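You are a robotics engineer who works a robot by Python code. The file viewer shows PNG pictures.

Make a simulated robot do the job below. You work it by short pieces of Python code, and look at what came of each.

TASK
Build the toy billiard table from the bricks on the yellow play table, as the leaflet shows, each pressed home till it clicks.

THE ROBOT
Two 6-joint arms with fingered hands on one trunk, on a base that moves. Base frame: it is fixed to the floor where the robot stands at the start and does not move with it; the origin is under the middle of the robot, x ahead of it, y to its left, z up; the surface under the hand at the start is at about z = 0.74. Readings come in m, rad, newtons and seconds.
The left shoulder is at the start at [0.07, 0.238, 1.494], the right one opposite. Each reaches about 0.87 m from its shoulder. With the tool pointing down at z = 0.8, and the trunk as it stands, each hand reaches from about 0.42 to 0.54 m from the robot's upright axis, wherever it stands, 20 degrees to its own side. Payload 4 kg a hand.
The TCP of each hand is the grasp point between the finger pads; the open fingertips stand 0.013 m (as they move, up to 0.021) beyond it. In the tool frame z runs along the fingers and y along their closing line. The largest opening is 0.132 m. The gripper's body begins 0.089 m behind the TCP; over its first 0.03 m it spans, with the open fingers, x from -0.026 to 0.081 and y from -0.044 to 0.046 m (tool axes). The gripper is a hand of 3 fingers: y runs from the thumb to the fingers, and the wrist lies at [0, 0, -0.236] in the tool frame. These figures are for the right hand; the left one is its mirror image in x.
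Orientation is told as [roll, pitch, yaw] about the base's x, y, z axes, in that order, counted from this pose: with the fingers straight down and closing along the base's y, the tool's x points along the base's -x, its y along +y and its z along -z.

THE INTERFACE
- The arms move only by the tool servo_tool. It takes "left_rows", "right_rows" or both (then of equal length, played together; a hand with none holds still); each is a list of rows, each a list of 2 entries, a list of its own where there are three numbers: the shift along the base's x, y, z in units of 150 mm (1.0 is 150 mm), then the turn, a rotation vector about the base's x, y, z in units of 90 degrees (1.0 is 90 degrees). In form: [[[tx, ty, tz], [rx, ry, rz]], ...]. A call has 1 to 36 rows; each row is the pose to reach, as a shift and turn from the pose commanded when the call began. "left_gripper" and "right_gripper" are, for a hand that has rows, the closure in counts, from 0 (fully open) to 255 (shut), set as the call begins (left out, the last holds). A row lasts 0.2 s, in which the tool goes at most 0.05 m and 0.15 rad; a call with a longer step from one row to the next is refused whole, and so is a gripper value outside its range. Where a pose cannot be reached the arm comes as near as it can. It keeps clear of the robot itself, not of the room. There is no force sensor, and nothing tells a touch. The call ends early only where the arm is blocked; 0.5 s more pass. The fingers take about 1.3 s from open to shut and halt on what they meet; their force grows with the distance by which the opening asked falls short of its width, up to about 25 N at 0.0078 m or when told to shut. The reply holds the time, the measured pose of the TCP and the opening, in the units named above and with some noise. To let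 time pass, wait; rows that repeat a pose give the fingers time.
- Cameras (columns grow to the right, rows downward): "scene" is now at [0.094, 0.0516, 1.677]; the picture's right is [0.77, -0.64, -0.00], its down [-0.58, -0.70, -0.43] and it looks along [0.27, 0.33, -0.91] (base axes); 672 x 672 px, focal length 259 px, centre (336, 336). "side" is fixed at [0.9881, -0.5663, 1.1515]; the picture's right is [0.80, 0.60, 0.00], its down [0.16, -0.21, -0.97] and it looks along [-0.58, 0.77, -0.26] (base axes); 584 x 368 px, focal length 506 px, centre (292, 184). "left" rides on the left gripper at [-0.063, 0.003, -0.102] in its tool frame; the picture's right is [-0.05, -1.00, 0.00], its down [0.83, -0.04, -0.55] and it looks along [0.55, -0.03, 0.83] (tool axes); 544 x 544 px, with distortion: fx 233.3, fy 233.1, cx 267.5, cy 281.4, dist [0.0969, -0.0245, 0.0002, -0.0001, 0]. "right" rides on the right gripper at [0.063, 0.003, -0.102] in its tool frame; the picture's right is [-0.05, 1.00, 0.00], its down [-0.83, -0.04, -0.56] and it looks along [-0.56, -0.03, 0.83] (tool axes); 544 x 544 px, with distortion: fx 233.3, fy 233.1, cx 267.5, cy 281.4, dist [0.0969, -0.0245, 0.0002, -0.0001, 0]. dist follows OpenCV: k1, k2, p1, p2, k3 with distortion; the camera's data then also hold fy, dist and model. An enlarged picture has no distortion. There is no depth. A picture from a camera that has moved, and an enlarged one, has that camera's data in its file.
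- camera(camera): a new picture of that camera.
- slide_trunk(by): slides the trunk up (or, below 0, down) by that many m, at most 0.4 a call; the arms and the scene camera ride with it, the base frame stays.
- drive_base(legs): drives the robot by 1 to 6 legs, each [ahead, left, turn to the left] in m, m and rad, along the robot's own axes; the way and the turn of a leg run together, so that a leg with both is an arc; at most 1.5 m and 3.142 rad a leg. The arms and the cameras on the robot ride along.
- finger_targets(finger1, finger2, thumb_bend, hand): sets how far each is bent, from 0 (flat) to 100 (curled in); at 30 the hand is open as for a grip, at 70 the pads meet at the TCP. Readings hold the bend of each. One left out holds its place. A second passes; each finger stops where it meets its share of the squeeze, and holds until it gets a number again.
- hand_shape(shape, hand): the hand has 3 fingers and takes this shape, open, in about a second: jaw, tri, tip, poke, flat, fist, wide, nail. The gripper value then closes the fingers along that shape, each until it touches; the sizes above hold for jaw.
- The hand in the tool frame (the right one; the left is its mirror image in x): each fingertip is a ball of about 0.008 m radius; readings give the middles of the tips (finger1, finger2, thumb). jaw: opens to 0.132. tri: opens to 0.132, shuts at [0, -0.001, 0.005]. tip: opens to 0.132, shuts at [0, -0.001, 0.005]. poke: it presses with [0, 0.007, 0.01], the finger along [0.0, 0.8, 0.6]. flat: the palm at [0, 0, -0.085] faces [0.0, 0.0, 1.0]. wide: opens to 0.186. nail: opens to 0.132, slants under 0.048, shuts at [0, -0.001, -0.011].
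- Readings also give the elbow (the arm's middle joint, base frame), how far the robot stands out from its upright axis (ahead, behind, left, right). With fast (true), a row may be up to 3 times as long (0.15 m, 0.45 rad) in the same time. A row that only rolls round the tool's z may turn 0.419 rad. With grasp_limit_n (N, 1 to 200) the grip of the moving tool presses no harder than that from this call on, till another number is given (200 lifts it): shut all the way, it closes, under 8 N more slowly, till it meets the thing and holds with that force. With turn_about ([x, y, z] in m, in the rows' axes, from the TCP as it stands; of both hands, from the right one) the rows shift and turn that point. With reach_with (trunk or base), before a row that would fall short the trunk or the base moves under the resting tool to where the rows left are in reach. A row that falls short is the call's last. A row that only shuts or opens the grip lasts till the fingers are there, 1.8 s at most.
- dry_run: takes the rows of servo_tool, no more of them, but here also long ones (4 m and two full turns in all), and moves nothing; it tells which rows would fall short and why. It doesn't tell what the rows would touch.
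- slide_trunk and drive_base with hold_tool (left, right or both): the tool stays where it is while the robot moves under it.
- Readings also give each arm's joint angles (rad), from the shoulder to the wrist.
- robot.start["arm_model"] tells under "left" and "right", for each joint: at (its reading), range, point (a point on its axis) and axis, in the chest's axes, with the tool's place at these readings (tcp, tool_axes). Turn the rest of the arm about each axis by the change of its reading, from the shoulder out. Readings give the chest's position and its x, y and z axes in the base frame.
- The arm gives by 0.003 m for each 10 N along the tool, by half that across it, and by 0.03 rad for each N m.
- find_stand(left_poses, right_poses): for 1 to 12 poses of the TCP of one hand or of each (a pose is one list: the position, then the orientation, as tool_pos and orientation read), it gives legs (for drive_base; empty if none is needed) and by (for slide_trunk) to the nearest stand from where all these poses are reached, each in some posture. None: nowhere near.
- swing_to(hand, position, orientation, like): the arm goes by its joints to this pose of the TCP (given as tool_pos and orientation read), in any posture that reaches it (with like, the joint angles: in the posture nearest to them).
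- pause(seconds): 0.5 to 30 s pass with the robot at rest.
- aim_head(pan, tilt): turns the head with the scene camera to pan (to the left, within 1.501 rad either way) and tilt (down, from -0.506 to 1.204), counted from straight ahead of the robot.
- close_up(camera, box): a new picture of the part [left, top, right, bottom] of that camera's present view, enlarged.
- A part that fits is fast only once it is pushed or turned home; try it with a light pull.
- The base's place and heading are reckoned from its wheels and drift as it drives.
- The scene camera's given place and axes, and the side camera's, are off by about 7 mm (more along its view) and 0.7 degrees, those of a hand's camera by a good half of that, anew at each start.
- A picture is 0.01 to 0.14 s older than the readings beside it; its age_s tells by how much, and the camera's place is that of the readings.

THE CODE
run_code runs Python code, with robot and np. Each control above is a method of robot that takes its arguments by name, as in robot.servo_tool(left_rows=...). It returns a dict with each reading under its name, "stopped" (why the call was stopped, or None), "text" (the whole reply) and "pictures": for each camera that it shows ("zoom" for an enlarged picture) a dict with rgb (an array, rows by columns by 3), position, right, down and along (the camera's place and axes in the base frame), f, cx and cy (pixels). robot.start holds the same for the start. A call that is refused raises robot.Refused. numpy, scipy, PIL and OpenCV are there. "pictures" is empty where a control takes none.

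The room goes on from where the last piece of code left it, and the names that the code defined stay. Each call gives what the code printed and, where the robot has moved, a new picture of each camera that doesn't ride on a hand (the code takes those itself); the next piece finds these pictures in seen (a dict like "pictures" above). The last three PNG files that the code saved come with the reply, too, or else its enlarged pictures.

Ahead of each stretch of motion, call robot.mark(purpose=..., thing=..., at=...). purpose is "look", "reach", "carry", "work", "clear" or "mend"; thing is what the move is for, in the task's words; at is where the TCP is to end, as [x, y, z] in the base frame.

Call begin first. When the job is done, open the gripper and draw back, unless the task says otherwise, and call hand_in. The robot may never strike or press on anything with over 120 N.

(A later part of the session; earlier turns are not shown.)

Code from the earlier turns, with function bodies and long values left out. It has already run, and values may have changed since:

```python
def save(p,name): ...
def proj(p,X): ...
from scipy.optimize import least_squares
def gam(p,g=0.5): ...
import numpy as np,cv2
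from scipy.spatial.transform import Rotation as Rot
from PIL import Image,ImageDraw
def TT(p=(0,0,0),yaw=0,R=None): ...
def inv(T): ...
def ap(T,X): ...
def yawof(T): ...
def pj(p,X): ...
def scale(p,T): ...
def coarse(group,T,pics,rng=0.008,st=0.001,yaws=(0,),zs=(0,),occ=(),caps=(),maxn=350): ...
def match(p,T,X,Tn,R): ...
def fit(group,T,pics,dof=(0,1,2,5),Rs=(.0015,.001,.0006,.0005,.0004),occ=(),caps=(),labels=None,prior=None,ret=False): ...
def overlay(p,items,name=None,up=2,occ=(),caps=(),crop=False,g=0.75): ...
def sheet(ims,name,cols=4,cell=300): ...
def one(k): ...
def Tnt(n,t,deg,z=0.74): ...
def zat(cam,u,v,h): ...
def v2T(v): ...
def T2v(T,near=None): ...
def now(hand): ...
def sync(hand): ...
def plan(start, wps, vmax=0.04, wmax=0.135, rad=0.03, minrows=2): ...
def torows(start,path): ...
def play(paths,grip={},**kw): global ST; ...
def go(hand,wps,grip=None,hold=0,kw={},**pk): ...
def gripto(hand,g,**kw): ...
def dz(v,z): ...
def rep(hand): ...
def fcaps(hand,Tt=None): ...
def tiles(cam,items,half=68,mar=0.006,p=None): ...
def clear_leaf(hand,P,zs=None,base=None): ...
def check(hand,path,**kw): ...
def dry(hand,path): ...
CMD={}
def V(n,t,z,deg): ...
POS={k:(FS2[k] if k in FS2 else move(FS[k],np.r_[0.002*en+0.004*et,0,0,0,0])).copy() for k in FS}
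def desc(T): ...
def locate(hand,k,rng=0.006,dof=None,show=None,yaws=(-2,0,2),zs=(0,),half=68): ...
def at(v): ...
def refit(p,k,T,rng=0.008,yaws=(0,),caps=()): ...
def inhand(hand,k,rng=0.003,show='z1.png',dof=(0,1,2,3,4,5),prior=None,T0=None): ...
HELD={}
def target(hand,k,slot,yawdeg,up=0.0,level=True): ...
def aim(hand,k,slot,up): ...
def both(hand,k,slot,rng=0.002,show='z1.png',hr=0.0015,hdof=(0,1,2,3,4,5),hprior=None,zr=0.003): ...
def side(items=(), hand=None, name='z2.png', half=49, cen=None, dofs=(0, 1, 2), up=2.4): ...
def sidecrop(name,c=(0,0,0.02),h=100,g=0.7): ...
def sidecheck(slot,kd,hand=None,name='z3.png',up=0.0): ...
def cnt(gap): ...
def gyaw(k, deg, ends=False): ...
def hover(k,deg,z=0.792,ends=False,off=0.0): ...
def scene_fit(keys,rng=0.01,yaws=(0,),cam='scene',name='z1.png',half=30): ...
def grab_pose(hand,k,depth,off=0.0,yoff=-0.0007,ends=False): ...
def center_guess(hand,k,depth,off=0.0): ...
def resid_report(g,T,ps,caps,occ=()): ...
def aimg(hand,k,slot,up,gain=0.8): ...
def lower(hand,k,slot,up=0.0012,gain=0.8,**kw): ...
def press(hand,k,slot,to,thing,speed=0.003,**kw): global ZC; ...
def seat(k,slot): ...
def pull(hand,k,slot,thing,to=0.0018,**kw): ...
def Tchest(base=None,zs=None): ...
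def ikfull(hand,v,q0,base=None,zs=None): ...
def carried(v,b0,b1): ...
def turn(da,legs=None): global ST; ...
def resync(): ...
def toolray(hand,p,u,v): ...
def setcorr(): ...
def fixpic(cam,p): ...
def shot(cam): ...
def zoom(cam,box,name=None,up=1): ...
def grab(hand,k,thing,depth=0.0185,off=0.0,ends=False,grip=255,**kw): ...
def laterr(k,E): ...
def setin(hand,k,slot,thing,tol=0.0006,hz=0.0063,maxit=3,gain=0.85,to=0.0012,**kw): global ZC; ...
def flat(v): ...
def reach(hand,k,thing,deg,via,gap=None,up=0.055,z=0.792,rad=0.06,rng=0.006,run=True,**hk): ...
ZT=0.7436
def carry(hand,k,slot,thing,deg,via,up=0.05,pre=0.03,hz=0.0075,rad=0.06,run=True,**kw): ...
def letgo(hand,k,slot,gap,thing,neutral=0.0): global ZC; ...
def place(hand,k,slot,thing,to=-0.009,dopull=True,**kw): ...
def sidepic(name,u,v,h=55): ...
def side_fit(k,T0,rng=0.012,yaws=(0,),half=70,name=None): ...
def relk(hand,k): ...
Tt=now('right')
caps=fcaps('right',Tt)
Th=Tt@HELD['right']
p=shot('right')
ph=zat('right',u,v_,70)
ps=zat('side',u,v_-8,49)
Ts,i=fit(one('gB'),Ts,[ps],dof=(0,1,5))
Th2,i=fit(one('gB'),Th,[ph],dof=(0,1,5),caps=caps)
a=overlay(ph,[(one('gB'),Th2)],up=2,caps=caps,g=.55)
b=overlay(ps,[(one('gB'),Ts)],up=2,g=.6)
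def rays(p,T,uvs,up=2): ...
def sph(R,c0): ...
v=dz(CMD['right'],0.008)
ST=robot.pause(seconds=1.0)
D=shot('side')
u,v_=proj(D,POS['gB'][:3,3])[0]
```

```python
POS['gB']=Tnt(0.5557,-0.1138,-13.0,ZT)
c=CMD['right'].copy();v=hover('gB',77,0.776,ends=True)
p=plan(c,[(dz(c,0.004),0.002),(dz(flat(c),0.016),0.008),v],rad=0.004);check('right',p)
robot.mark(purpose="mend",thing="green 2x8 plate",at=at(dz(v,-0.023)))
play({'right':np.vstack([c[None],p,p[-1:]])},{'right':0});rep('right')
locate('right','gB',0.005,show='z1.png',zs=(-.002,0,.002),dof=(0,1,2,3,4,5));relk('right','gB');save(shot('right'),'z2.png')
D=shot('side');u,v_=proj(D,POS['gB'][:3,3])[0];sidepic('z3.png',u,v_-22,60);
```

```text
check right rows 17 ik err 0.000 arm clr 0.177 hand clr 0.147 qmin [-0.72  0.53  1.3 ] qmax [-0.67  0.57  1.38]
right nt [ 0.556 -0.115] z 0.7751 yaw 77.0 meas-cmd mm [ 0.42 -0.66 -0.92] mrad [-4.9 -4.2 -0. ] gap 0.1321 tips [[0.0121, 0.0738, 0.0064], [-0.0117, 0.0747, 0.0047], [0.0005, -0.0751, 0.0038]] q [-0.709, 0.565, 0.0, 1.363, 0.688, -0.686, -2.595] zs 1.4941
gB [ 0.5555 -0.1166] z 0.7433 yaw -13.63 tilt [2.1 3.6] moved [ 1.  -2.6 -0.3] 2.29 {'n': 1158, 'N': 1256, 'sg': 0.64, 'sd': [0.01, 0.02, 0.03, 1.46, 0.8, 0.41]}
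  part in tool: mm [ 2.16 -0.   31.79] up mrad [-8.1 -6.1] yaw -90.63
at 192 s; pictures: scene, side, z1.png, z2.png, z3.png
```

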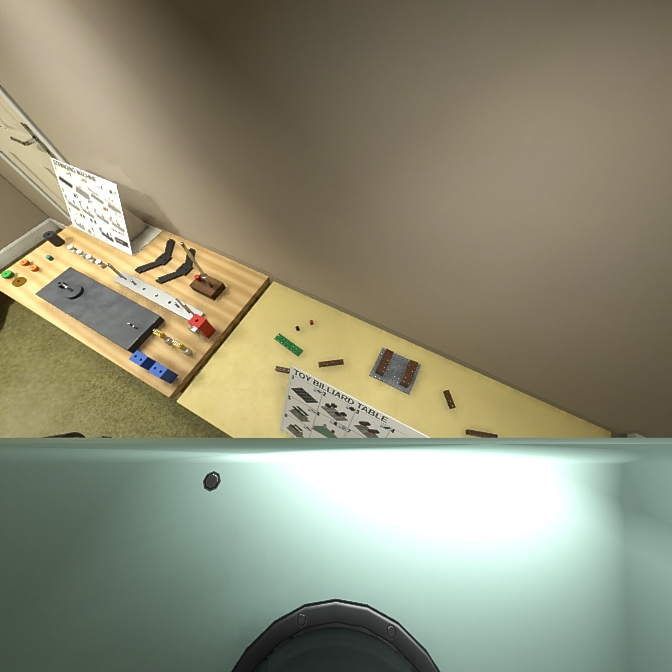

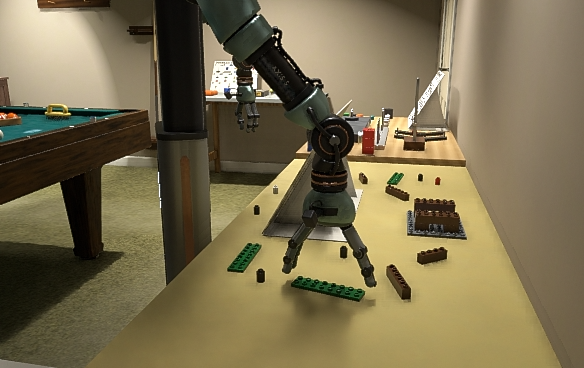

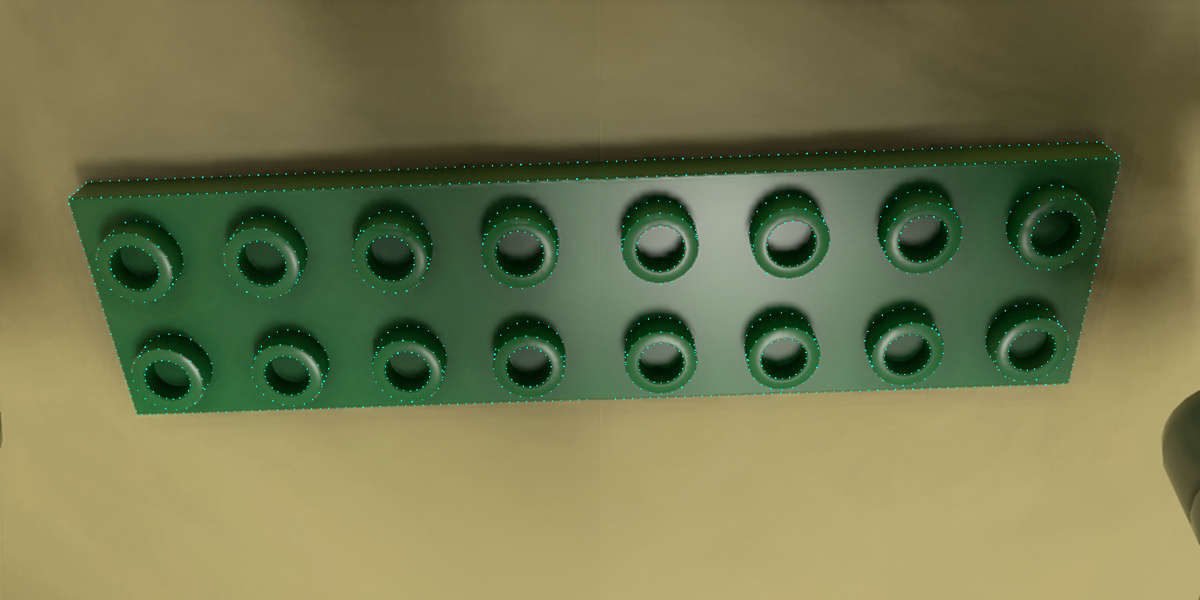

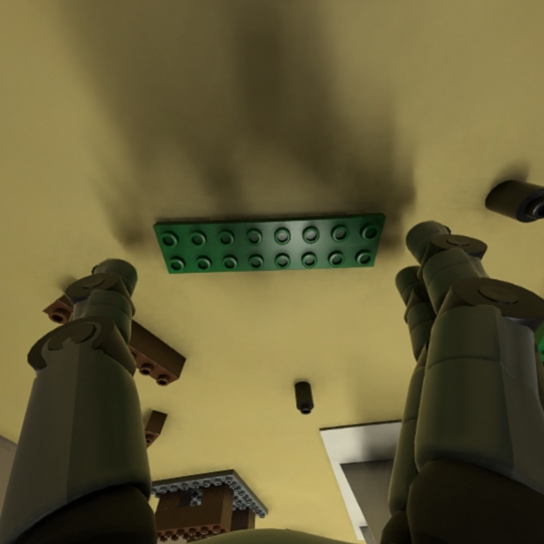

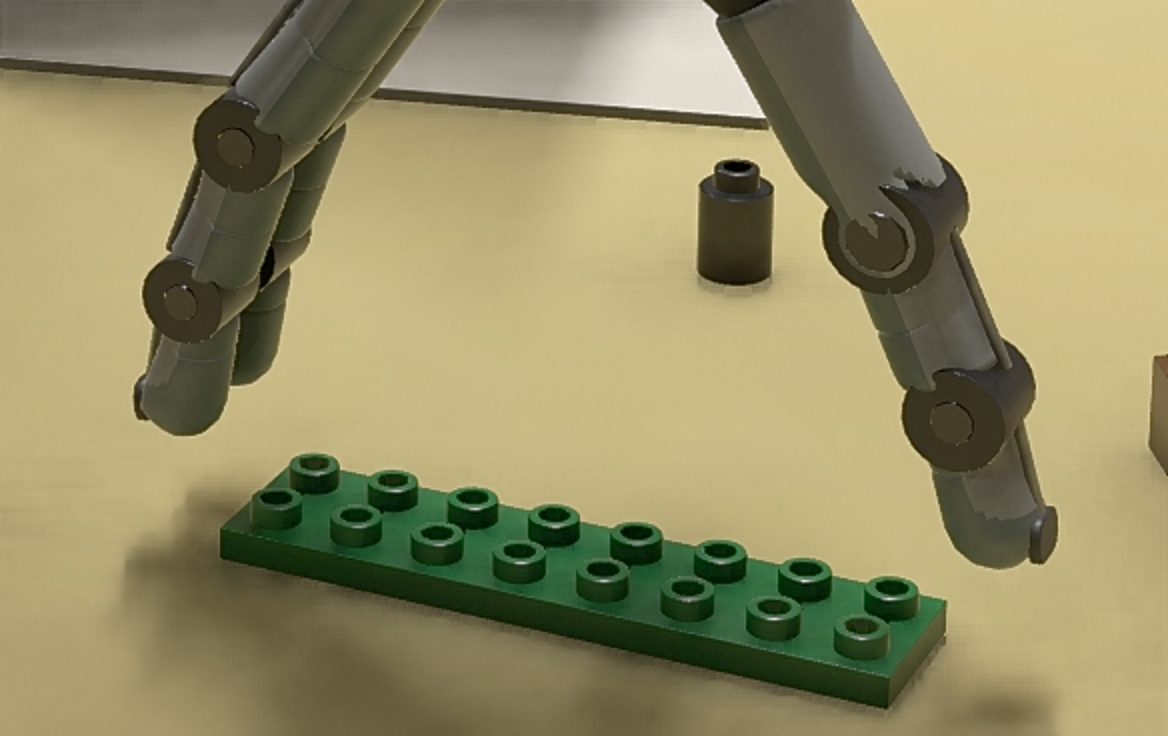

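```python
def endpose(hand,k,depth,yoff=-0.0018,roll=0.004,xoff=0.0,T=None):
    # command that puts part k at (xoff,yoff,depth) in the tool, long axis along the tool's y
    m=T2v(now(hand),CMD[hand][5]);P=POS[k] if T is None else T;H=inv(v2T(m))@P;s=np.sign(H[1,0])
    R=Rot.from_rotvec([roll,0,0]).as_matrix()@np.array([[0,s,0],[s,0,0],[0,0,-1.]])
    g=T2v(P@inv(TT([xoff,yoff,depth],R=R)),m[5]);return CMD[hand]+g-m
v=endpose('right','gB',0.0092);print(v,v-CMD['right'])
robot.mark(purpose="mend",thing="green 2x8 plate",at=at(v))
go('right',[(dz(v,0.012),0.005),(v,0.004)],rad=0.003,hold=1);rep('right')
locate('right','gB',0.003,show=None,zs=(-.002,0,.002),dof=(0,1,2,3,4,5));relk('right','gB');gam(shot('right'),.7).resize((1088,1088),Image.BICUBIC).save('z2.png')
D=shot('side');u,v_=proj(D,POS['gB'][:3,3])[0];sidepic('z3.png',u,v_-12,54);
```

```text
[0.55325556 0.11748819 0.75341203 0.01004541 0.00815768 1.74787053] [-0.00119875 -0.00223376 -0.02258797  0.01004541  0.00815768 -0.01103299]
right nt [ 0.555 -0.116] z 0.7534 yaw 76.4 meas-cmd mm [ 1.22 -0.68 -0.02] mrad [-5.  -1.9  1.3] gap 0.1321 tips [[0.0121, 0.0738, 0.0064], [-0.0117, 0.0747, 0.0047], [-0.0001, -0.075, 0.004]] q [-0.632, 0.517, 0.0, 1.239, 0.695, -0.674, -2.67] zs 1.4941
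gB [ 0.5566 -0.1163] z 0.7441 yaw -13.69 tilt [-0.1  2.6] moved [0.9 0.7 0.9] 2.56 {'n': 1163, 'N': 1259, 'sg': 0.56, 'sd': [0.01, 0.02, 0.02, 1.11, 0.6, 0.38]}
  part in tool: mm [-0.74 -2.01  9.24] up mrad [3.8 5.8] yaw -90.13
at 194 s; pictures: scene, side, z2.png, z3.png
```

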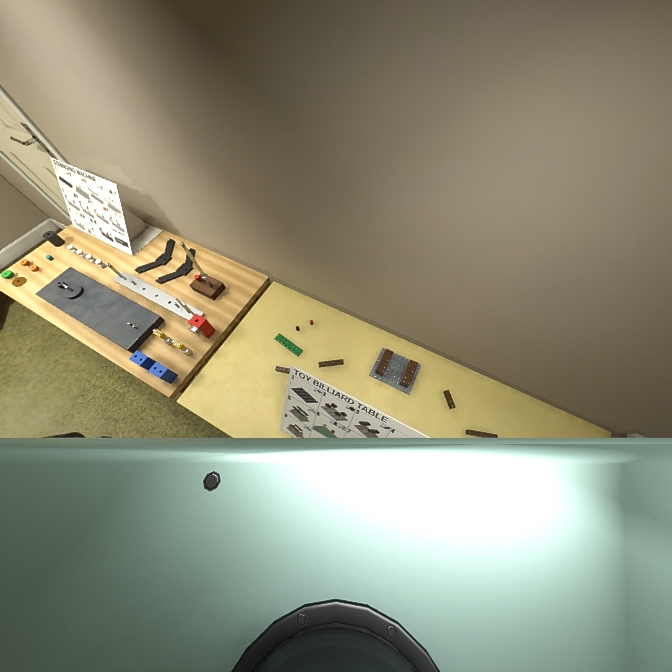

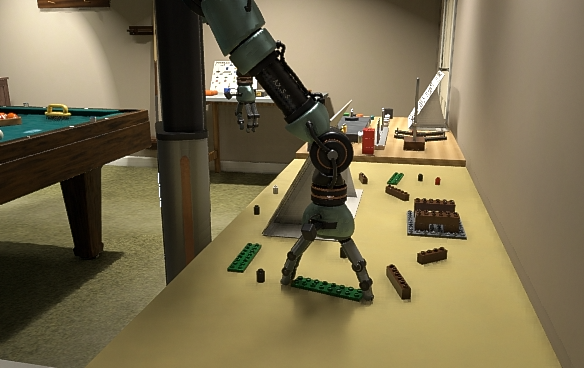

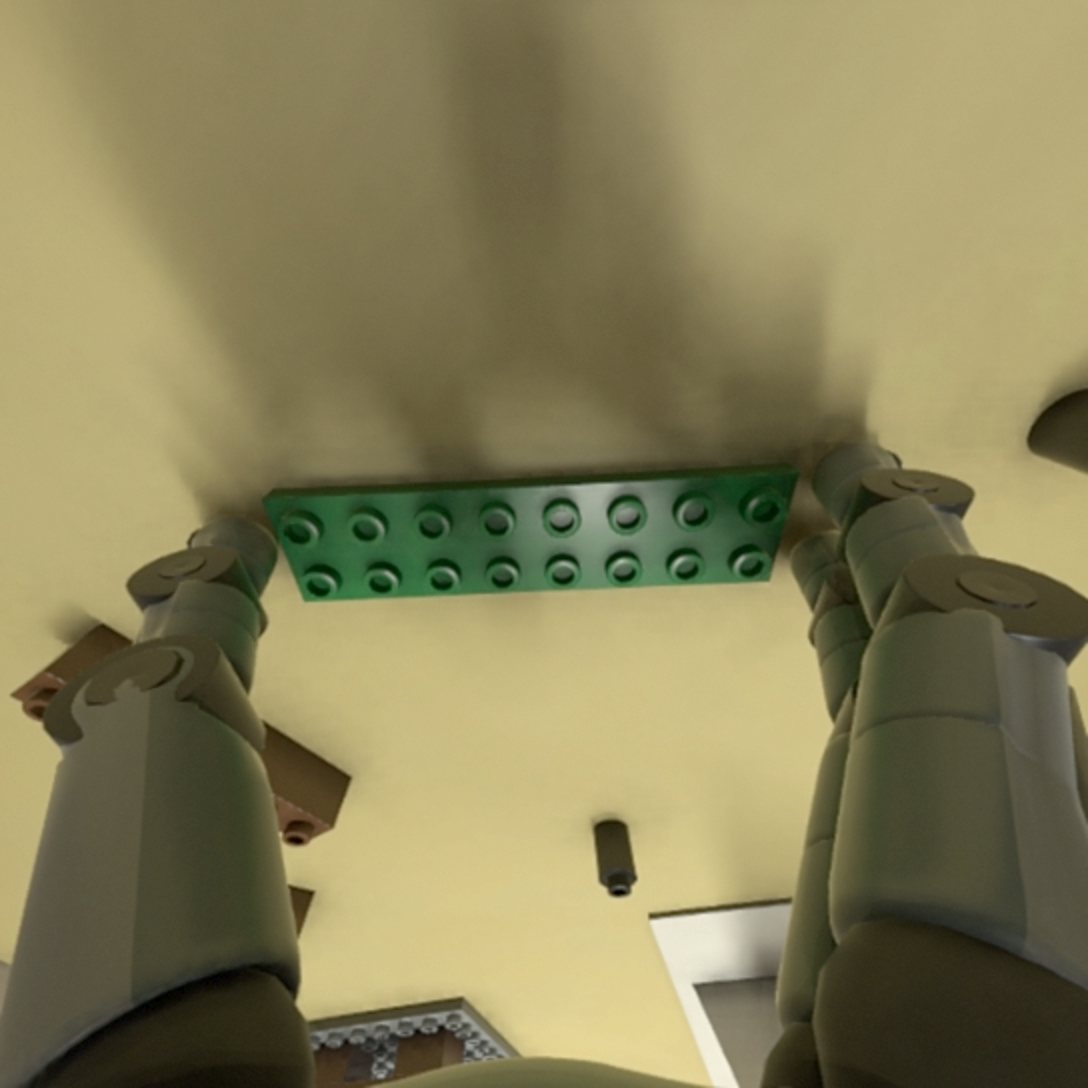

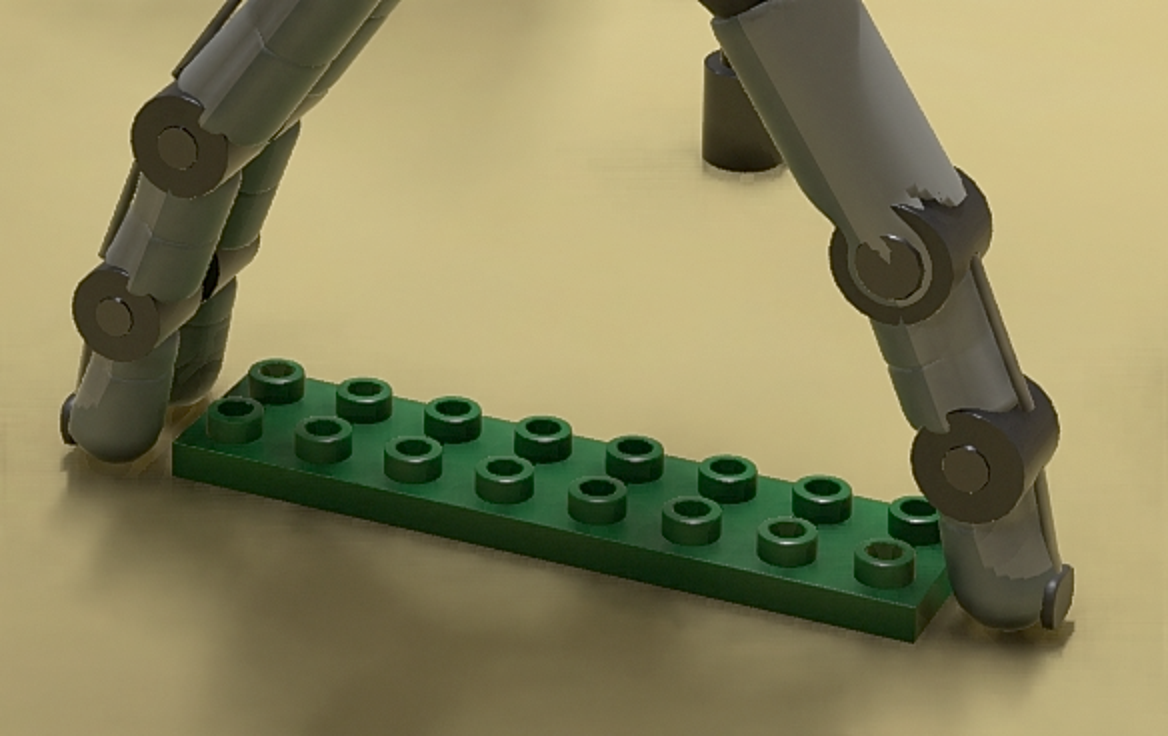

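```python
def ballfit(views,c0,r,name=None,R=(0.002,0.001,0.0006)):
    # views: (picture, plate pose in that picture's frame, angle range deg in the image (0=right, 90=down))
    c=np.array(c0,float)
    def ring(p,T,c,angs):
        C=ap(T,c);d=C-p['position'];L=np.linalg.norm(d);d/=L;e1=p['right']-d*(p['right']@d);e1/=np.linalg.norm(e1);e2=np.cross(d,e1)
        N=np.cos(angs)[:,None]*e1+np.sin(angs)[:,None]*e2;s=r/L
        return C+r*(np.sqrt(1-s*s)*N-s*d),np.cross(d,N)
    for RR in R:
        M=[]
        for p,T,(a,b) in views:
            an=np.radians(np.linspace(a,b,30));X,Tn=ring(p,T,c,an);q,n,wt=match(p,TT(X.mean(0)),X-X.mean(0),Tn,RR);M.append((p,T,an,q,n,wt))
        f=lambda x:np.concatenate([np.sqrt(wt)*((pj(p,ring(p,T,x*1e-3,an)[0])-q)*n).sum(1)/scale(p,T)*1e3 for p,T,an,q,n,wt in M])
        s=least_squares(f,c*1e3,loss='soft_l1',f_scale=0.15);c=s.x*1e-3
    ims=[]
    for p,T,(a,b) in views:
        uv=pj(p,ring(p,T,c,np.radians(np.linspace(a,b,30)))[0]);cu=pj(p,ap(T,c))[0];h=1.8*r*p['f']/np.linalg.norm(ap(T,c)-p['position'])*1.2
        im=gam(p,.55).resize((p['rgb'].shape[1]*3,p['rgb'].shape[0]*3),Image.BICUBIC);d=ImageDraw.Draw(im)
        for u,v in (uv+.5)*3-.5:d.ellipse([u-1,v-1,u+1,v+1],fill=(255,0,255))
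        ims.append(im.crop(tuple(int(3*x) for x in (cu[0]-h,cu[1]-h,cu[0]+h,cu[1]+h))))
    return c,ims
def endballs(hand='right',k='gB',Ts0=None):
    Tt=now(hand);Th=POS[k];D=shot('side');u,v_=proj(D,Th[:3,3])[0];ps=zat('side',u,v_-6,54)
    Ts=TT(Th[:3,3]+[-.001,-.001,0],yawof(Th));Ts[2,3]=0.74;Ts,s=coarse(one(k),Ts,[ps],rng=0.004,st=.0005);Ts,i=fit(one(k),Ts,[ps],dof=(0,1,5));print(desc(Ts),i['n'],i['sg'])
    p=shot(hand);out=[];IM=[]
    for j,r,ah,as_ in ((2,.0092,(-110,30),(60,170)),(0,.0079,(150,290),(20,150))):
        t=np.array(ST[hand+'_fingertips'][j])+[0,-.0018,-.004];c0=ap(inv(Th),ap(Tt,t));u,v_=proj(p,ap(Tt,t))[0];ph=zat(hand,u,v_,50)
        c,ims=ballfit([(ph,Th,ah),(ps,Ts,as_)],c0,r);print('ball',j,'guess',(c0*1e3).round(1),'fit',(c*1e3).round(2),'h %.2f'%(c[2]*1e3-6.4),'over table %.2f'%((c[2]-r)*1e3));IM+=ims
    sheet(IM,'z1.png',4,350)
endballs()
```

```text
[ 0.554  -0.1155] z 0.7400 yaw -13.21 tilt [0. 0.] 1130 0.71
ball 2 guess [74.8 -0.4  8.8] fit [73.94 -2.25  9.1 ] h 2.70 over table -0.10
ball 0 guess [-73.9 -13.    7.3] fit [-74.5  -14.6    8.67] h 2.27 over table 0.77
at 194 s; pictures: z1.png
```

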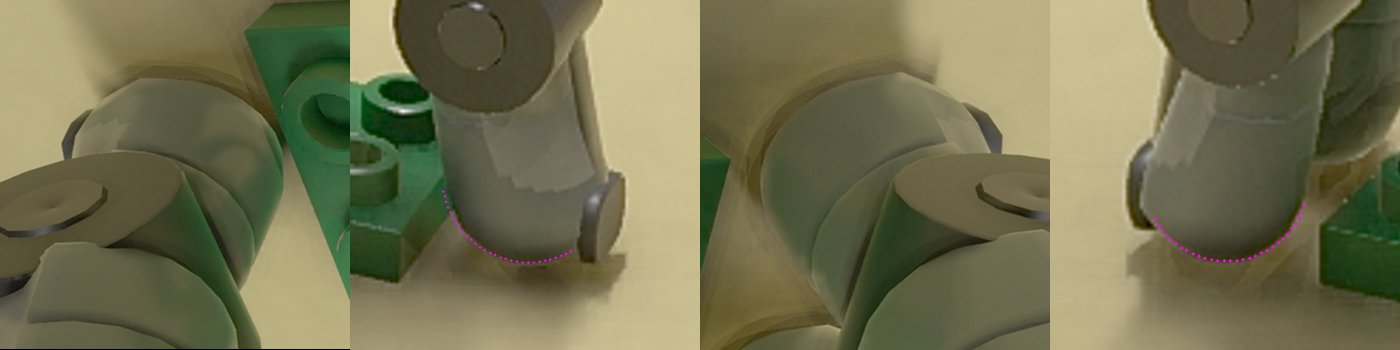

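```python
v=endpose('right','gB',0.0091,yoff=-0.0012,roll=0.004,xoff=0.002);c=CMD['right'];v=c+0.85*(v-c);print((v-c)*1e3)
go('right',[(v,0.003)],hold=1)
locate('right','gB',0.002,show=None,zs=(-.001,0,.001),dof=(0,1,2,3,4,5));H=relk('right','gB')
if abs(H[0,3]-0.002)<0.001 and H[2,3]<0.0096:
    gripto('right',255,grasp_limit_n=4);rep('right')
    locate('right','gB',0.003,show=None,zs=(-.001,0,.001),dof=(0,1,2,3,4,5));HELD['right']=relk('right','gB');endballs()
D=shot('side');u,v_=proj(D,POS['gB'][:3,3])[0];sidepic('z3.png',u,v_-12,54);
```

```text
[ 0.25594814  2.38541355 -0.13070524 -1.5229494  -3.23882381 -1.97427808]
gB [ 0.5566 -0.1164] z 0.7434 yaw -13.69 tilt [-1.3  2.2] moved [ 0.1 -0.1 -0.8] 2.88 {'n': 1162, 'N': 1258, 'sg': 0.55, 'sd': [0.01, 0.02, 0.02, 1.11, 0.59, 0.36]}
  part in tool: mm [ 1.59 -1.05  9.15] up mrad [4.  5.5] yaw -90.09
right nt [ 0.556 -0.115] z 0.7523 yaw 76.4 meas-cmd mm [ 1.35 -0.8  -0.95] mrad [-4.2  0.8  2.9] gap 0.1253 tips [[0.0118, 0.0704, 0.0053], [-0.012, 0.0681, 0.0056], [-0.0003, -0.0729, 0.0043]] q [-0.628, 0.513, 0.0, 1.241, 0.688, -0.677, -2.667] zs 1.4941
gB [ 0.5577 -0.1168] z 0.7435 yaw -13.73 tilt [0.5 1.2] moved [1.1 0.1 0.2] 2.48 {'n': 1197, 'N': 1238, 'sg': 0.8, 'sd': [0.01, 0.02, 0.02, 1.09, 0.61, 0.37]}
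  part in tool: mm [ 1.65 -2.39  8.78] up mrad [4.5 4.1] yaw -90.15
[ 0.5551 -0.1155] z 0.7400 yaw -13.43 tilt [0. 0.] 1118 0.77
ball 2 guess [72.3  2.2  8.2] fit [7.188e+01 4.000e-02 9.320e+00] h 2.92 over table 0.12
ball 0 guess [-70.9 -10.3   7.8] fit [-71.79 -12.23   8.44] h 2.04 over table 0.54
at 196 s; pictures: scene, side, z1.png, z3.png
```

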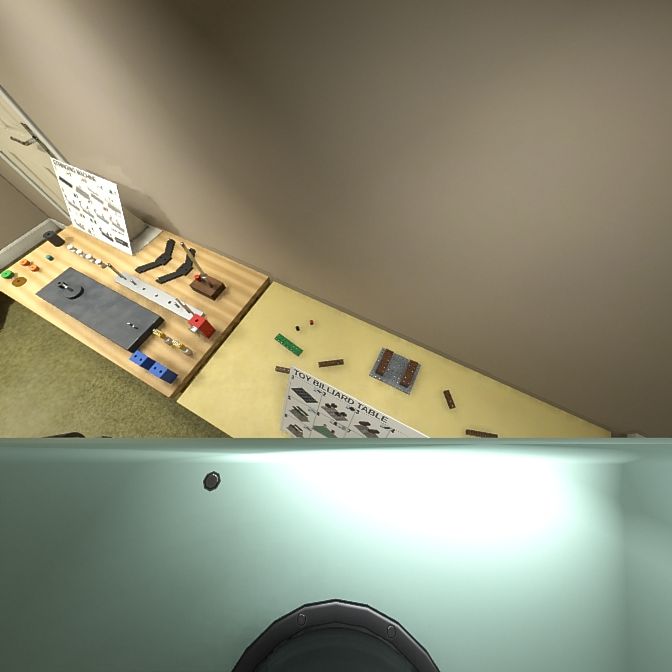

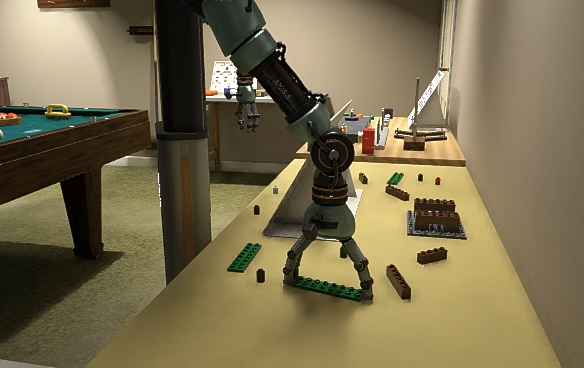

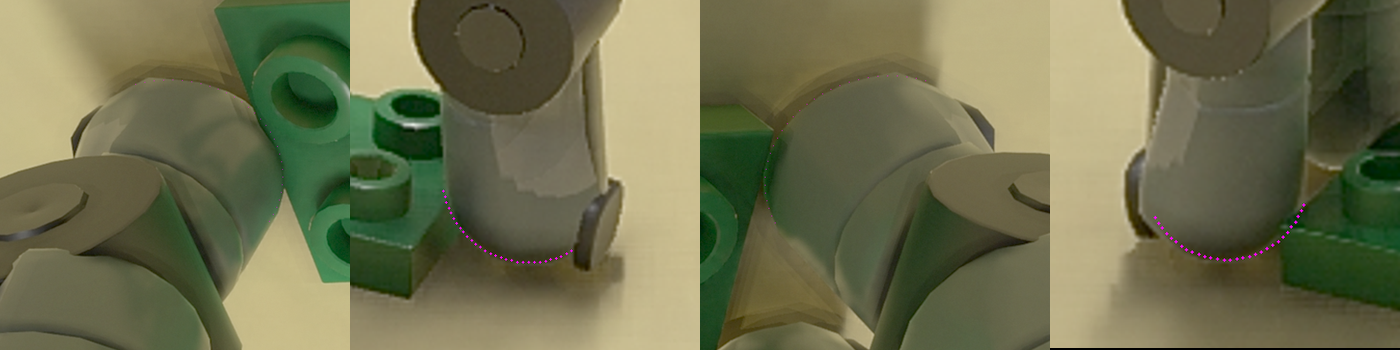

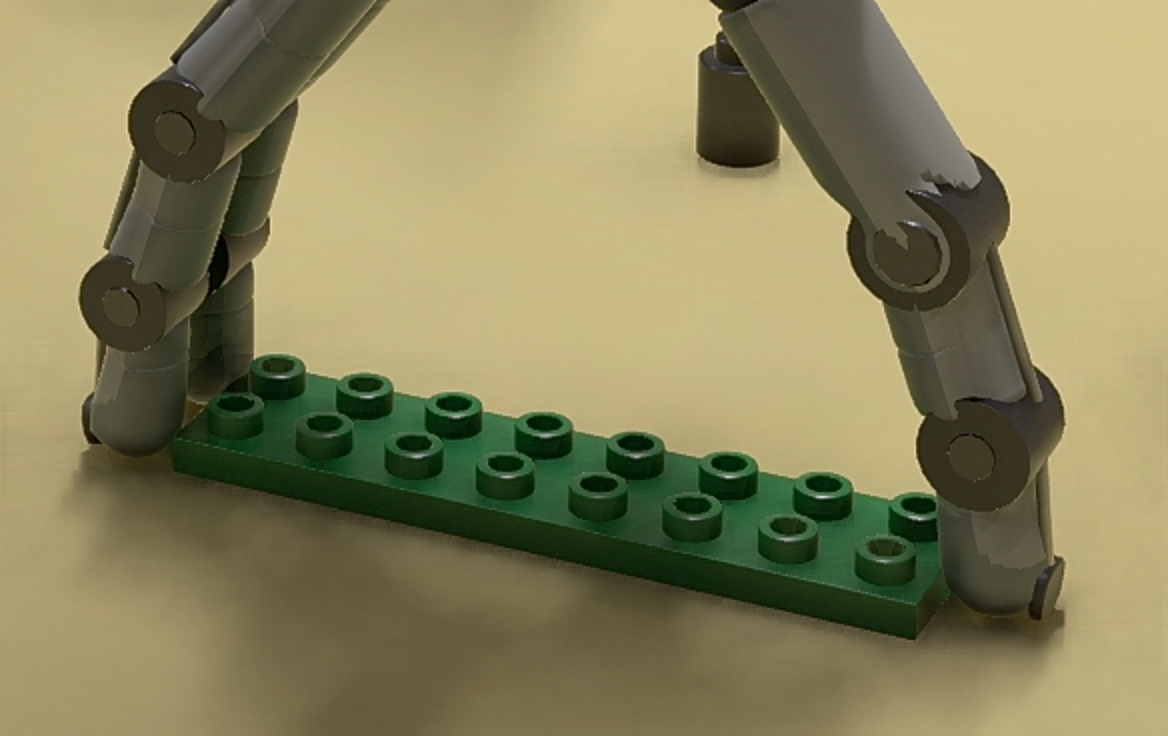

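```python
v=dz(CMD['right'],0.008);robot.mark(purpose="carry",thing="green 2x8 plate",at=at(v))
go('right',[(v,0.004)],hold=3);rep('right');inhand('right','gB',rng=0.003,show=None);inhand('right','gB',rng=0.001,show='z1.png')
D=shot('side');u,v_=proj(D,POS['gB'][:3,3])[0];sidepic('z3.png',u,v_-15,54);
```

```text
right nt [ 0.555 -0.114] z 0.7606 yaw 76.5 meas-cmd mm [ 0.21 -1.11 -0.72] mrad [-3.9  1.9  3.5] gap 0.1181 tips [[0.0119, 0.0664, 0.0054], [-0.0117, 0.0657, 0.006], [0.0005, -0.0666, 0.0048]] q [-0.656, 0.531, 0.0, 1.286, 0.684, -0.689, -2.635] zs 1.4941
in hand gB pos mm [ 2.24 -5.14 12.08] up in tool mrad [  0.5 -40.2] yaw -90.73 1.52 {'n': 963, 'N': 1176, 'sg': 1.7, 'sd': [0.03, 0.06, 0.08, 2.72, 1.99, 1.2]} | world [ 0.559  -0.1178] z 0.7485 yaw -14.30 tilt [45.  -4.4]
in hand gB pos mm [ 1.56 -4.93 13.09] up in tool mrad [  4.5 -59.4] yaw -89.96 0 {'n': 1121, 'N': 1176, 'sg': 0.67, 'sd': [0.01, 0.02, 0.02, 1.0, 0.61, 0.36]} | world [ 0.559  -0.1171] z 0.7475 yaw -13.53 tilt [ 62.7 -12.7]
at 198 s; pictures: scene, side, z1.png, z3.png
```

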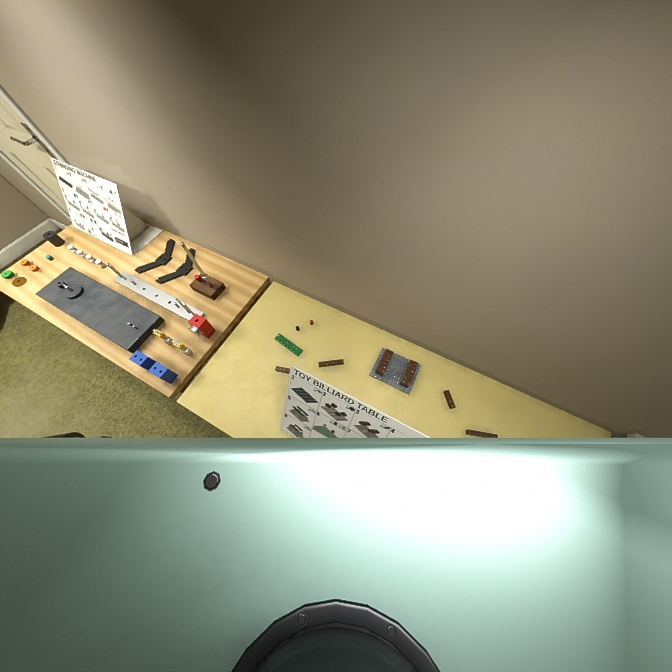

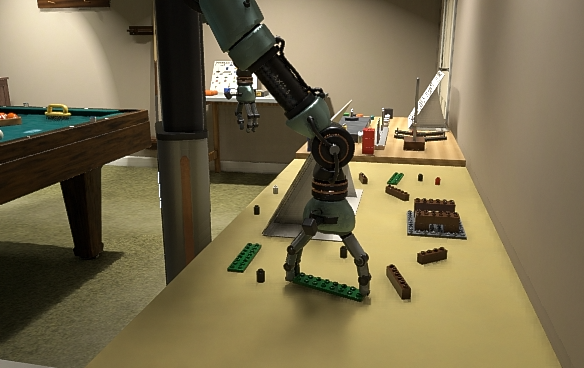

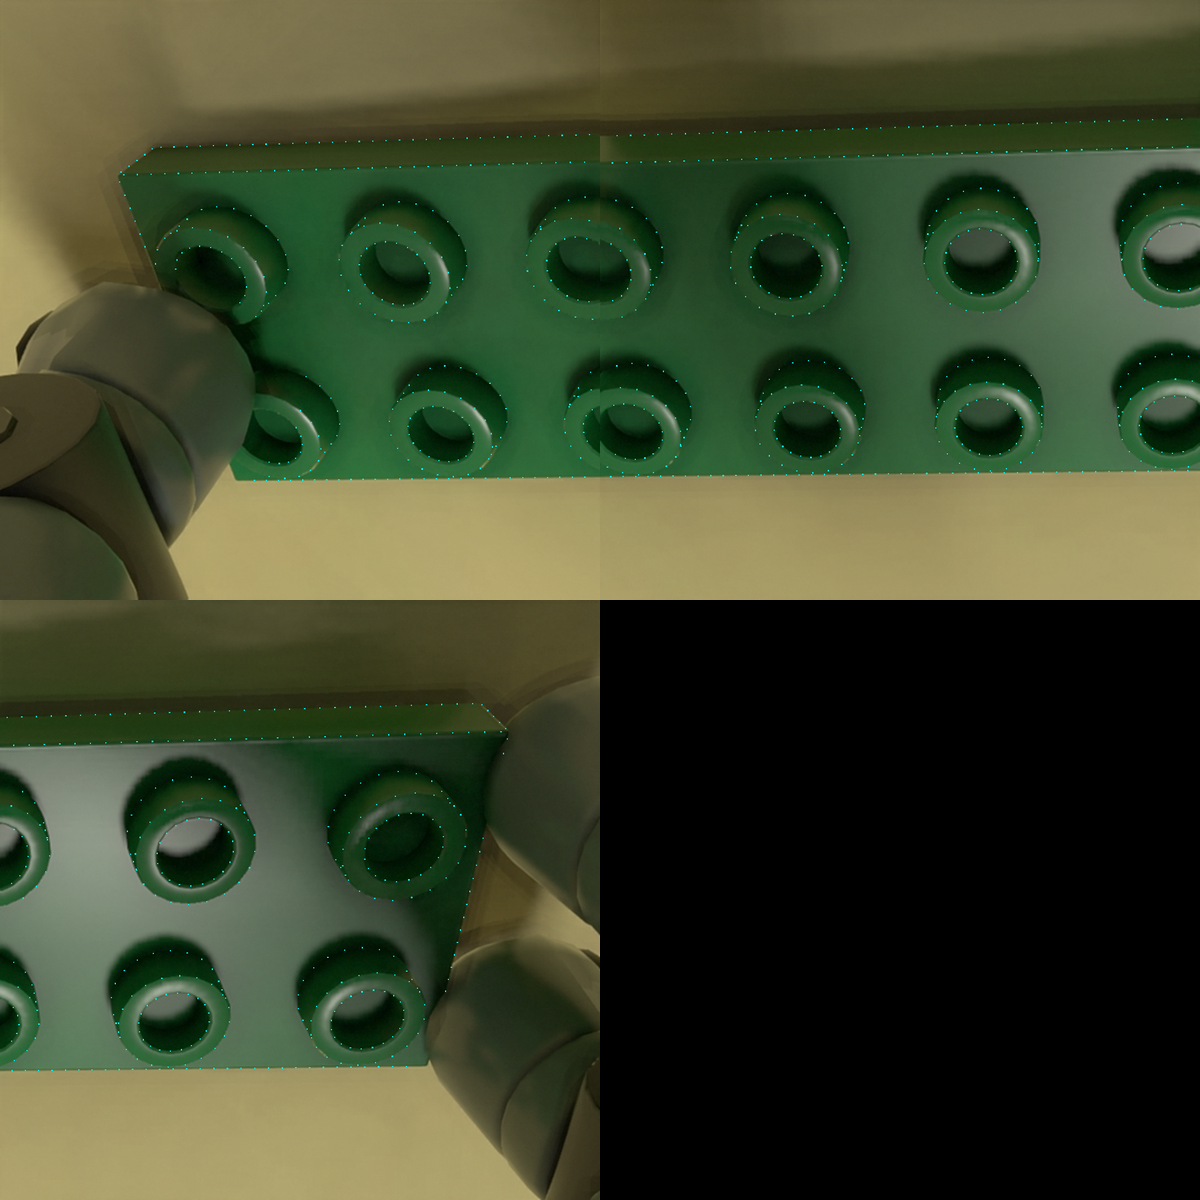

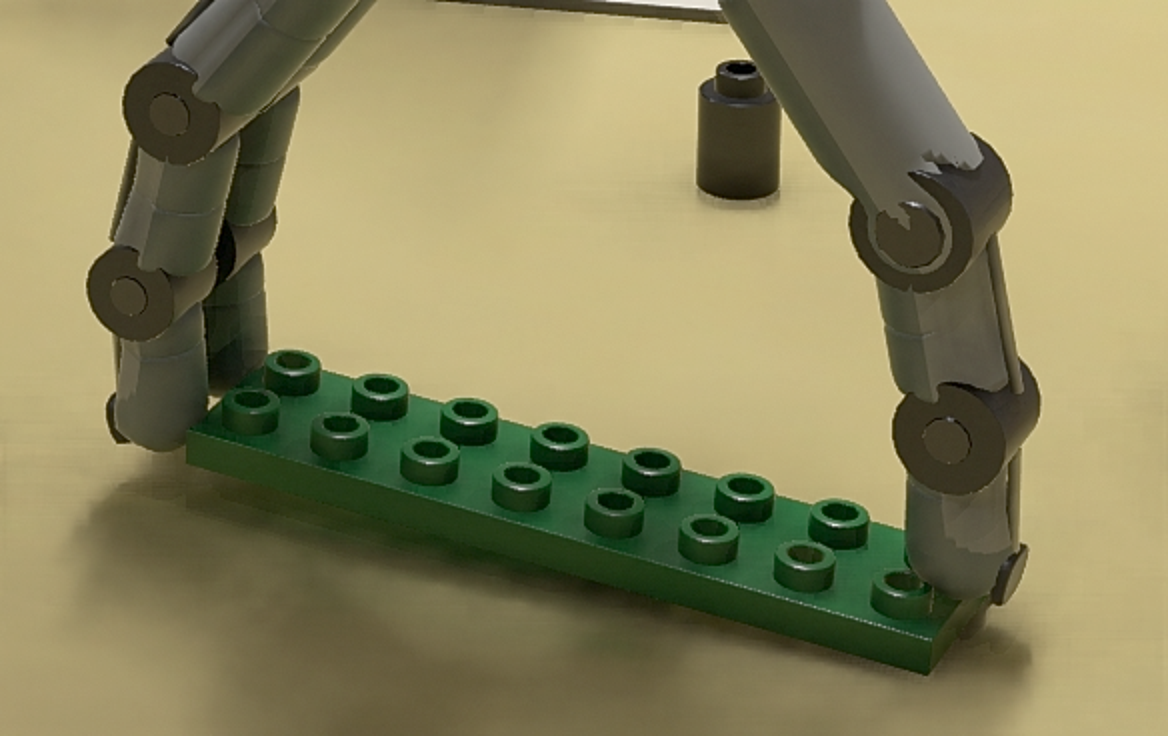

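```python
H0=HELD['right'].copy();ST=robot.pause(seconds=1.5);rep('right');inhand('right','gB',rng=0.001,show=None);inhand('right','gB',rng=0.001,show=None)
for H in (H0,HELD['right']):print([(ap(H,[x,0,.0064])*1e3).round(2) for x in(-.0637,.0637)])
POS['gB_t']=now('right')@HELD['right']
```

```text
right nt [ 0.555 -0.114] z 0.7607 yaw 76.5 meas-cmd mm [ 0.31 -1.1  -0.62] mrad [-4.9  1.9  3.6] gap 0.1186 tips [[0.0119, 0.0664, 0.0054], [-0.0117, 0.0657, 0.006], [0.0005, -0.0666, 0.0048]] q [-0.656, 0.531, 0.0, 1.288, 0.682, -0.688, -2.634] zs 1.4941
in hand gB pos mm [ 1.57 -4.81 13.44] up in tool mrad [  4.5 -56.5] yaw -89.97 0 {'n': 1122, 'N': 1178, 'sg': 0.71, 'sd': [0.01, 0.02, 0.02, 1.03, 0.62, 0.36]} | world [ 0.559  -0.1171] z 0.7472 yaw -13.53 tilt [ 59.  -11.8]
in hand gB pos mm [ 1.56 -4.81 13.45] up in tool mrad [  4.7 -56.4] yaw -89.97 0 {'n': 1136, 'N': 1175, 'sg': 0.72, 'sd': [0.01, 0.02, 0.02, 1.05, 0.64, 0.37]} | world [ 0.559  -0.1171] z 0.7472 yaw -13.53 tilt [ 58.8 -12. ]
[array([ 1.63, 58.28,  2.92]), array([  1.54, -68.9 ,  10.48])]
[array([ 1.63, 58.43,  3.47]), array([  1.56, -68.77,  10.65])]
at 199 s; pictures: scene, side, 1131_zoom.png, 1132_zoom.png, 1133_zoom.png
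```

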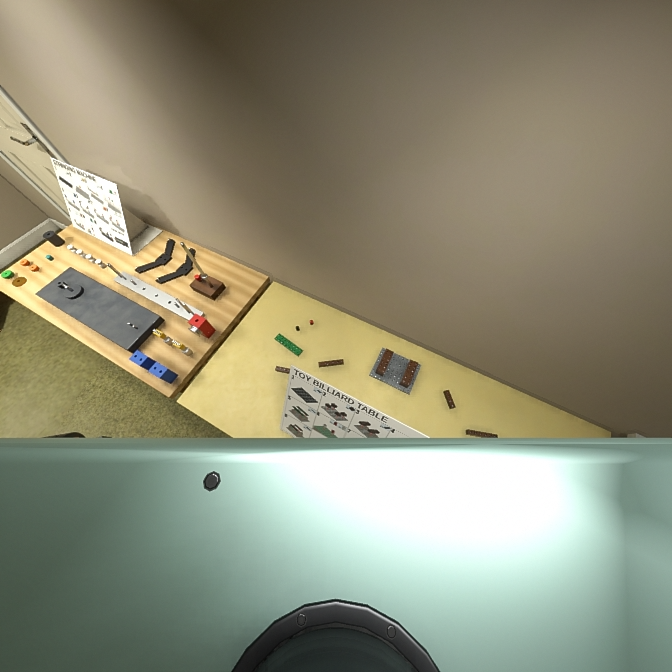

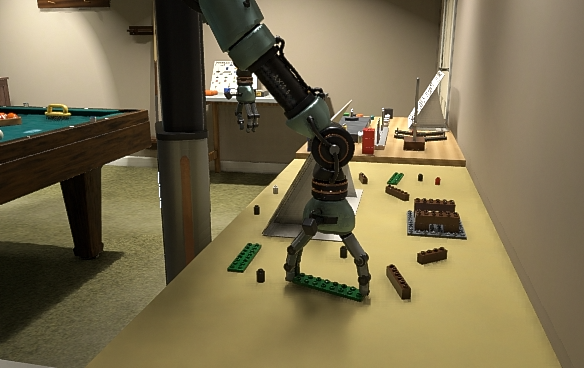

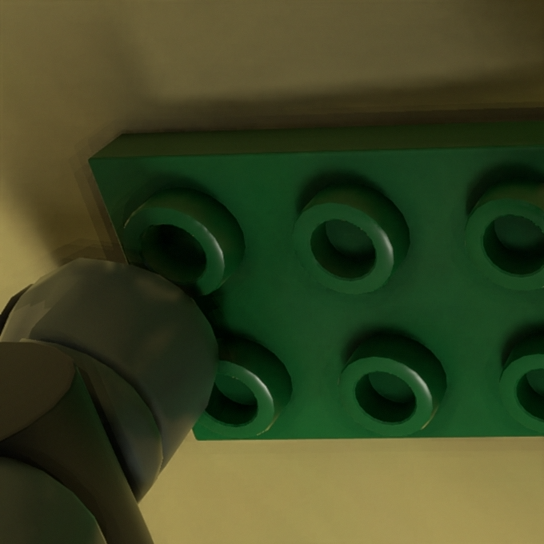

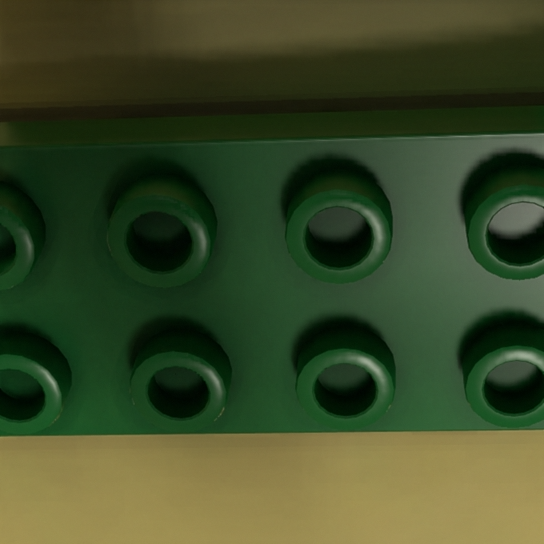

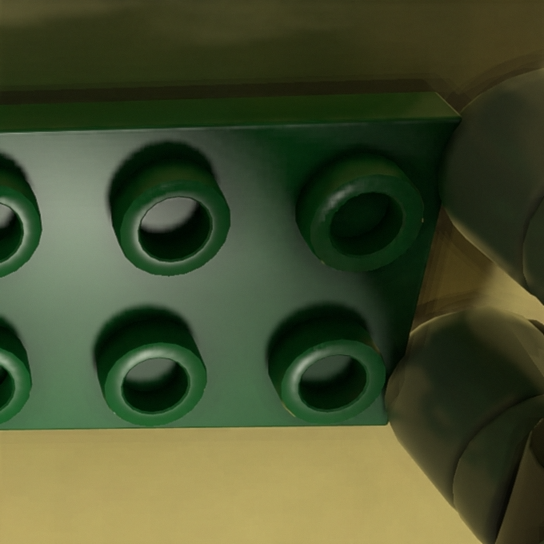

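```python
POS['gB']=Tnt(0.5585,-0.1171,-13.55,ZT)
c=CMD['right'].copy();v=dz(c,-0.0034);v[3]-=0.046
robot.mark(purpose="mend",thing="green 2x8 plate",at=at(hover('gB',0,0.745)))
go('right',[(v,0.004)])
c=CMD['right'].copy();v=hover('gB',0,0.778)
p=plan(c,[(dz(c,0.006),0.004),(dz(flat(c),0.018),0.008),v],rad=0.004)
play({'right':np.vstack([c[None],p])},{'right':0})
ST=robot.hand_shape(shape='nail',hand='right');rep('right')
locate('right','gB',0.005,show='z1.png',zs=(-.002,0,.002),dof=(0,1,2,3,4,5));relk('right','gB')
```

```text
right nt [ 0.561 -0.118] z 0.7754 yaw -13.6 meas-cmd mm [ 2.15  0.43 -2.58] mrad [-3.9 -4.9 -1.2] gap 0.1316 tips [[0.0117, 0.0733, 0.0049], [-0.0116, 0.0745, 0.0053], [0.0003, -0.0763, 0.0044]] q [-0.707, 0.574, 0.0, 1.365, 0.691, -0.696, -1.009] zs 1.4941
gB [ 0.5595 -0.1158] z 0.7418 yaw -13.59 tilt [2.9 1.3] moved [ 0.4  1.6 -1.8] 2.54 {'n': 1076, 'N': 1119, 'sg': 0.5, 'sd': [0.01, 0.01, 0.03, 1.65, 0.66, 0.18]}
  part in tool: mm [ 1.71  1.61 33.56] up mrad [-7.4 -2. ] yaw 0.03
at 206 s; pictures: scene, side, z1.png
```

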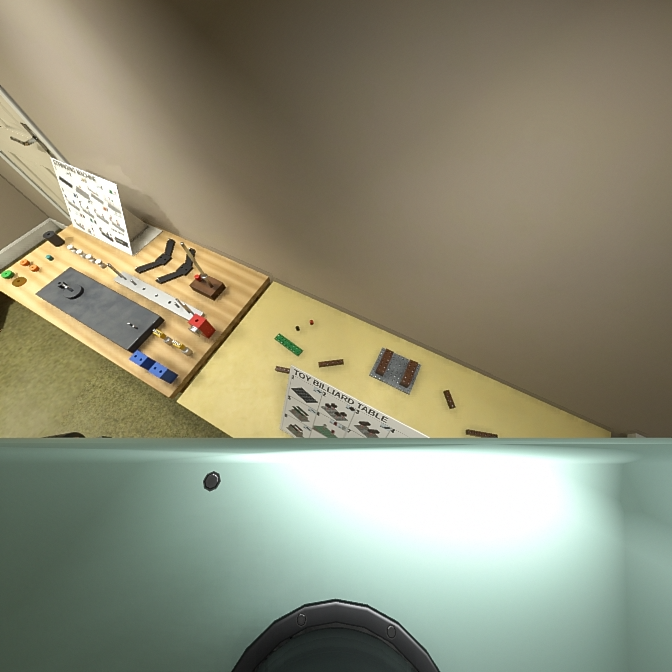

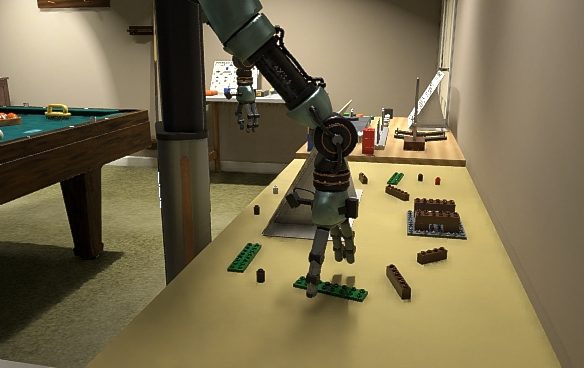

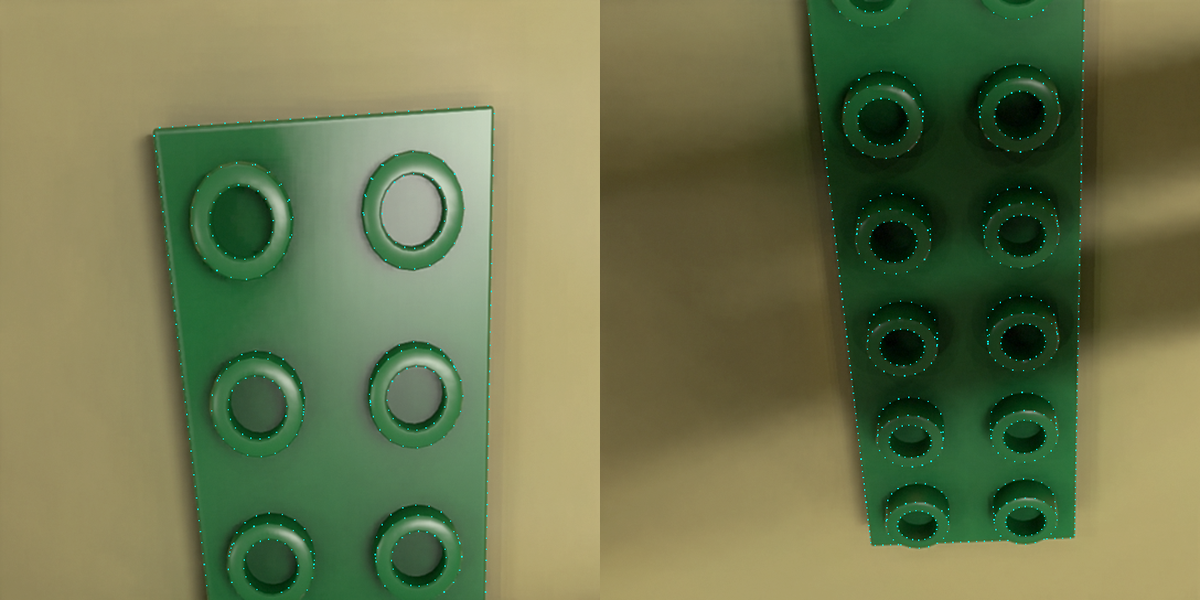

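```python
def widepose(hand,k,depth,yoff=-0.002,roll=0.0,xoff=0.002,T=None):
    m=T2v(now(hand),CMD[hand][5]);P=POS[k] if T is None else T;H=inv(v2T(m))@P;s=np.sign(H[0,0])
    R=Rot.from_rotvec([roll,0,0]).as_matrix()@np.diag([s,-s,-1.])
    g=T2v(P@inv(TT([xoff,yoff,depth],R=R)),m[5]);return CMD[hand]+g-m
v=widepose('right','gB',-0.0003);print((v-CMD['right'])*1e3)
robot.mark(purpose="mend",thing="green 2x8 plate",at=at(v))
go('right',[(dz(v,0.022),0.0025),(dz(v,0.008),0.007),(v,0.004)],grip=cnt(0.031),rad=0.003,hold=1,kw=dict(grasp_limit_n=10));rep('right')
locate('right','gB',0.003,show=None,zs=(-.002,0,.002),dof=(0,1,2,3,4,5));relk('right','gB')
D=shot('side');u,v_=proj(D,POS['gB'][:3,3])[0];sidepic('z2.png',u,v_-8,49)
p=shot('right');u,v_=proj(p,ap(now('right'),[0,0,-.01]))[0];gam(zat('right',u,v_,90),.55).resize((1000,1000),Image.BICUBIC).save('z3.png')
```

```text
[ -0.16940857   3.50082093 -33.88727343   1.95885024   7.3852034
   0.48416865]
right nt [ 0.561 -0.114] z 0.7433 yaw -13.7 meas-cmd mm [ 1.72  0.25 -0.85] mrad [-5.8 -0.2 -2.7] gap 0.0334 tips [[0.0126, 0.0236, -0.0111], [-0.0124, 0.0241, -0.0113], [-0.0005, -0.0266, -0.0109]] q [-0.585, 0.501, 0.0, 1.178, 0.712, -0.67, -1.145] zs 1.4941
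gB [ 0.5594 -0.1154] z 0.7433 yaw -13.62 tilt [1.9 1.2] moved [-0.2  0.4  1.5] 2.58 {'n': 1083, 'N': 1110, 'sg': 0.51, 'sd': [0.01, 0.01, 0.02, 1.31, 0.49, 0.17]}
  part in tool: mm [ 1.72 -1.51 -0.02] up mrad [ 5.6 -2.2] yaw 0.06
at 208 s; pictures: scene, side, z2.png, z3.png
```

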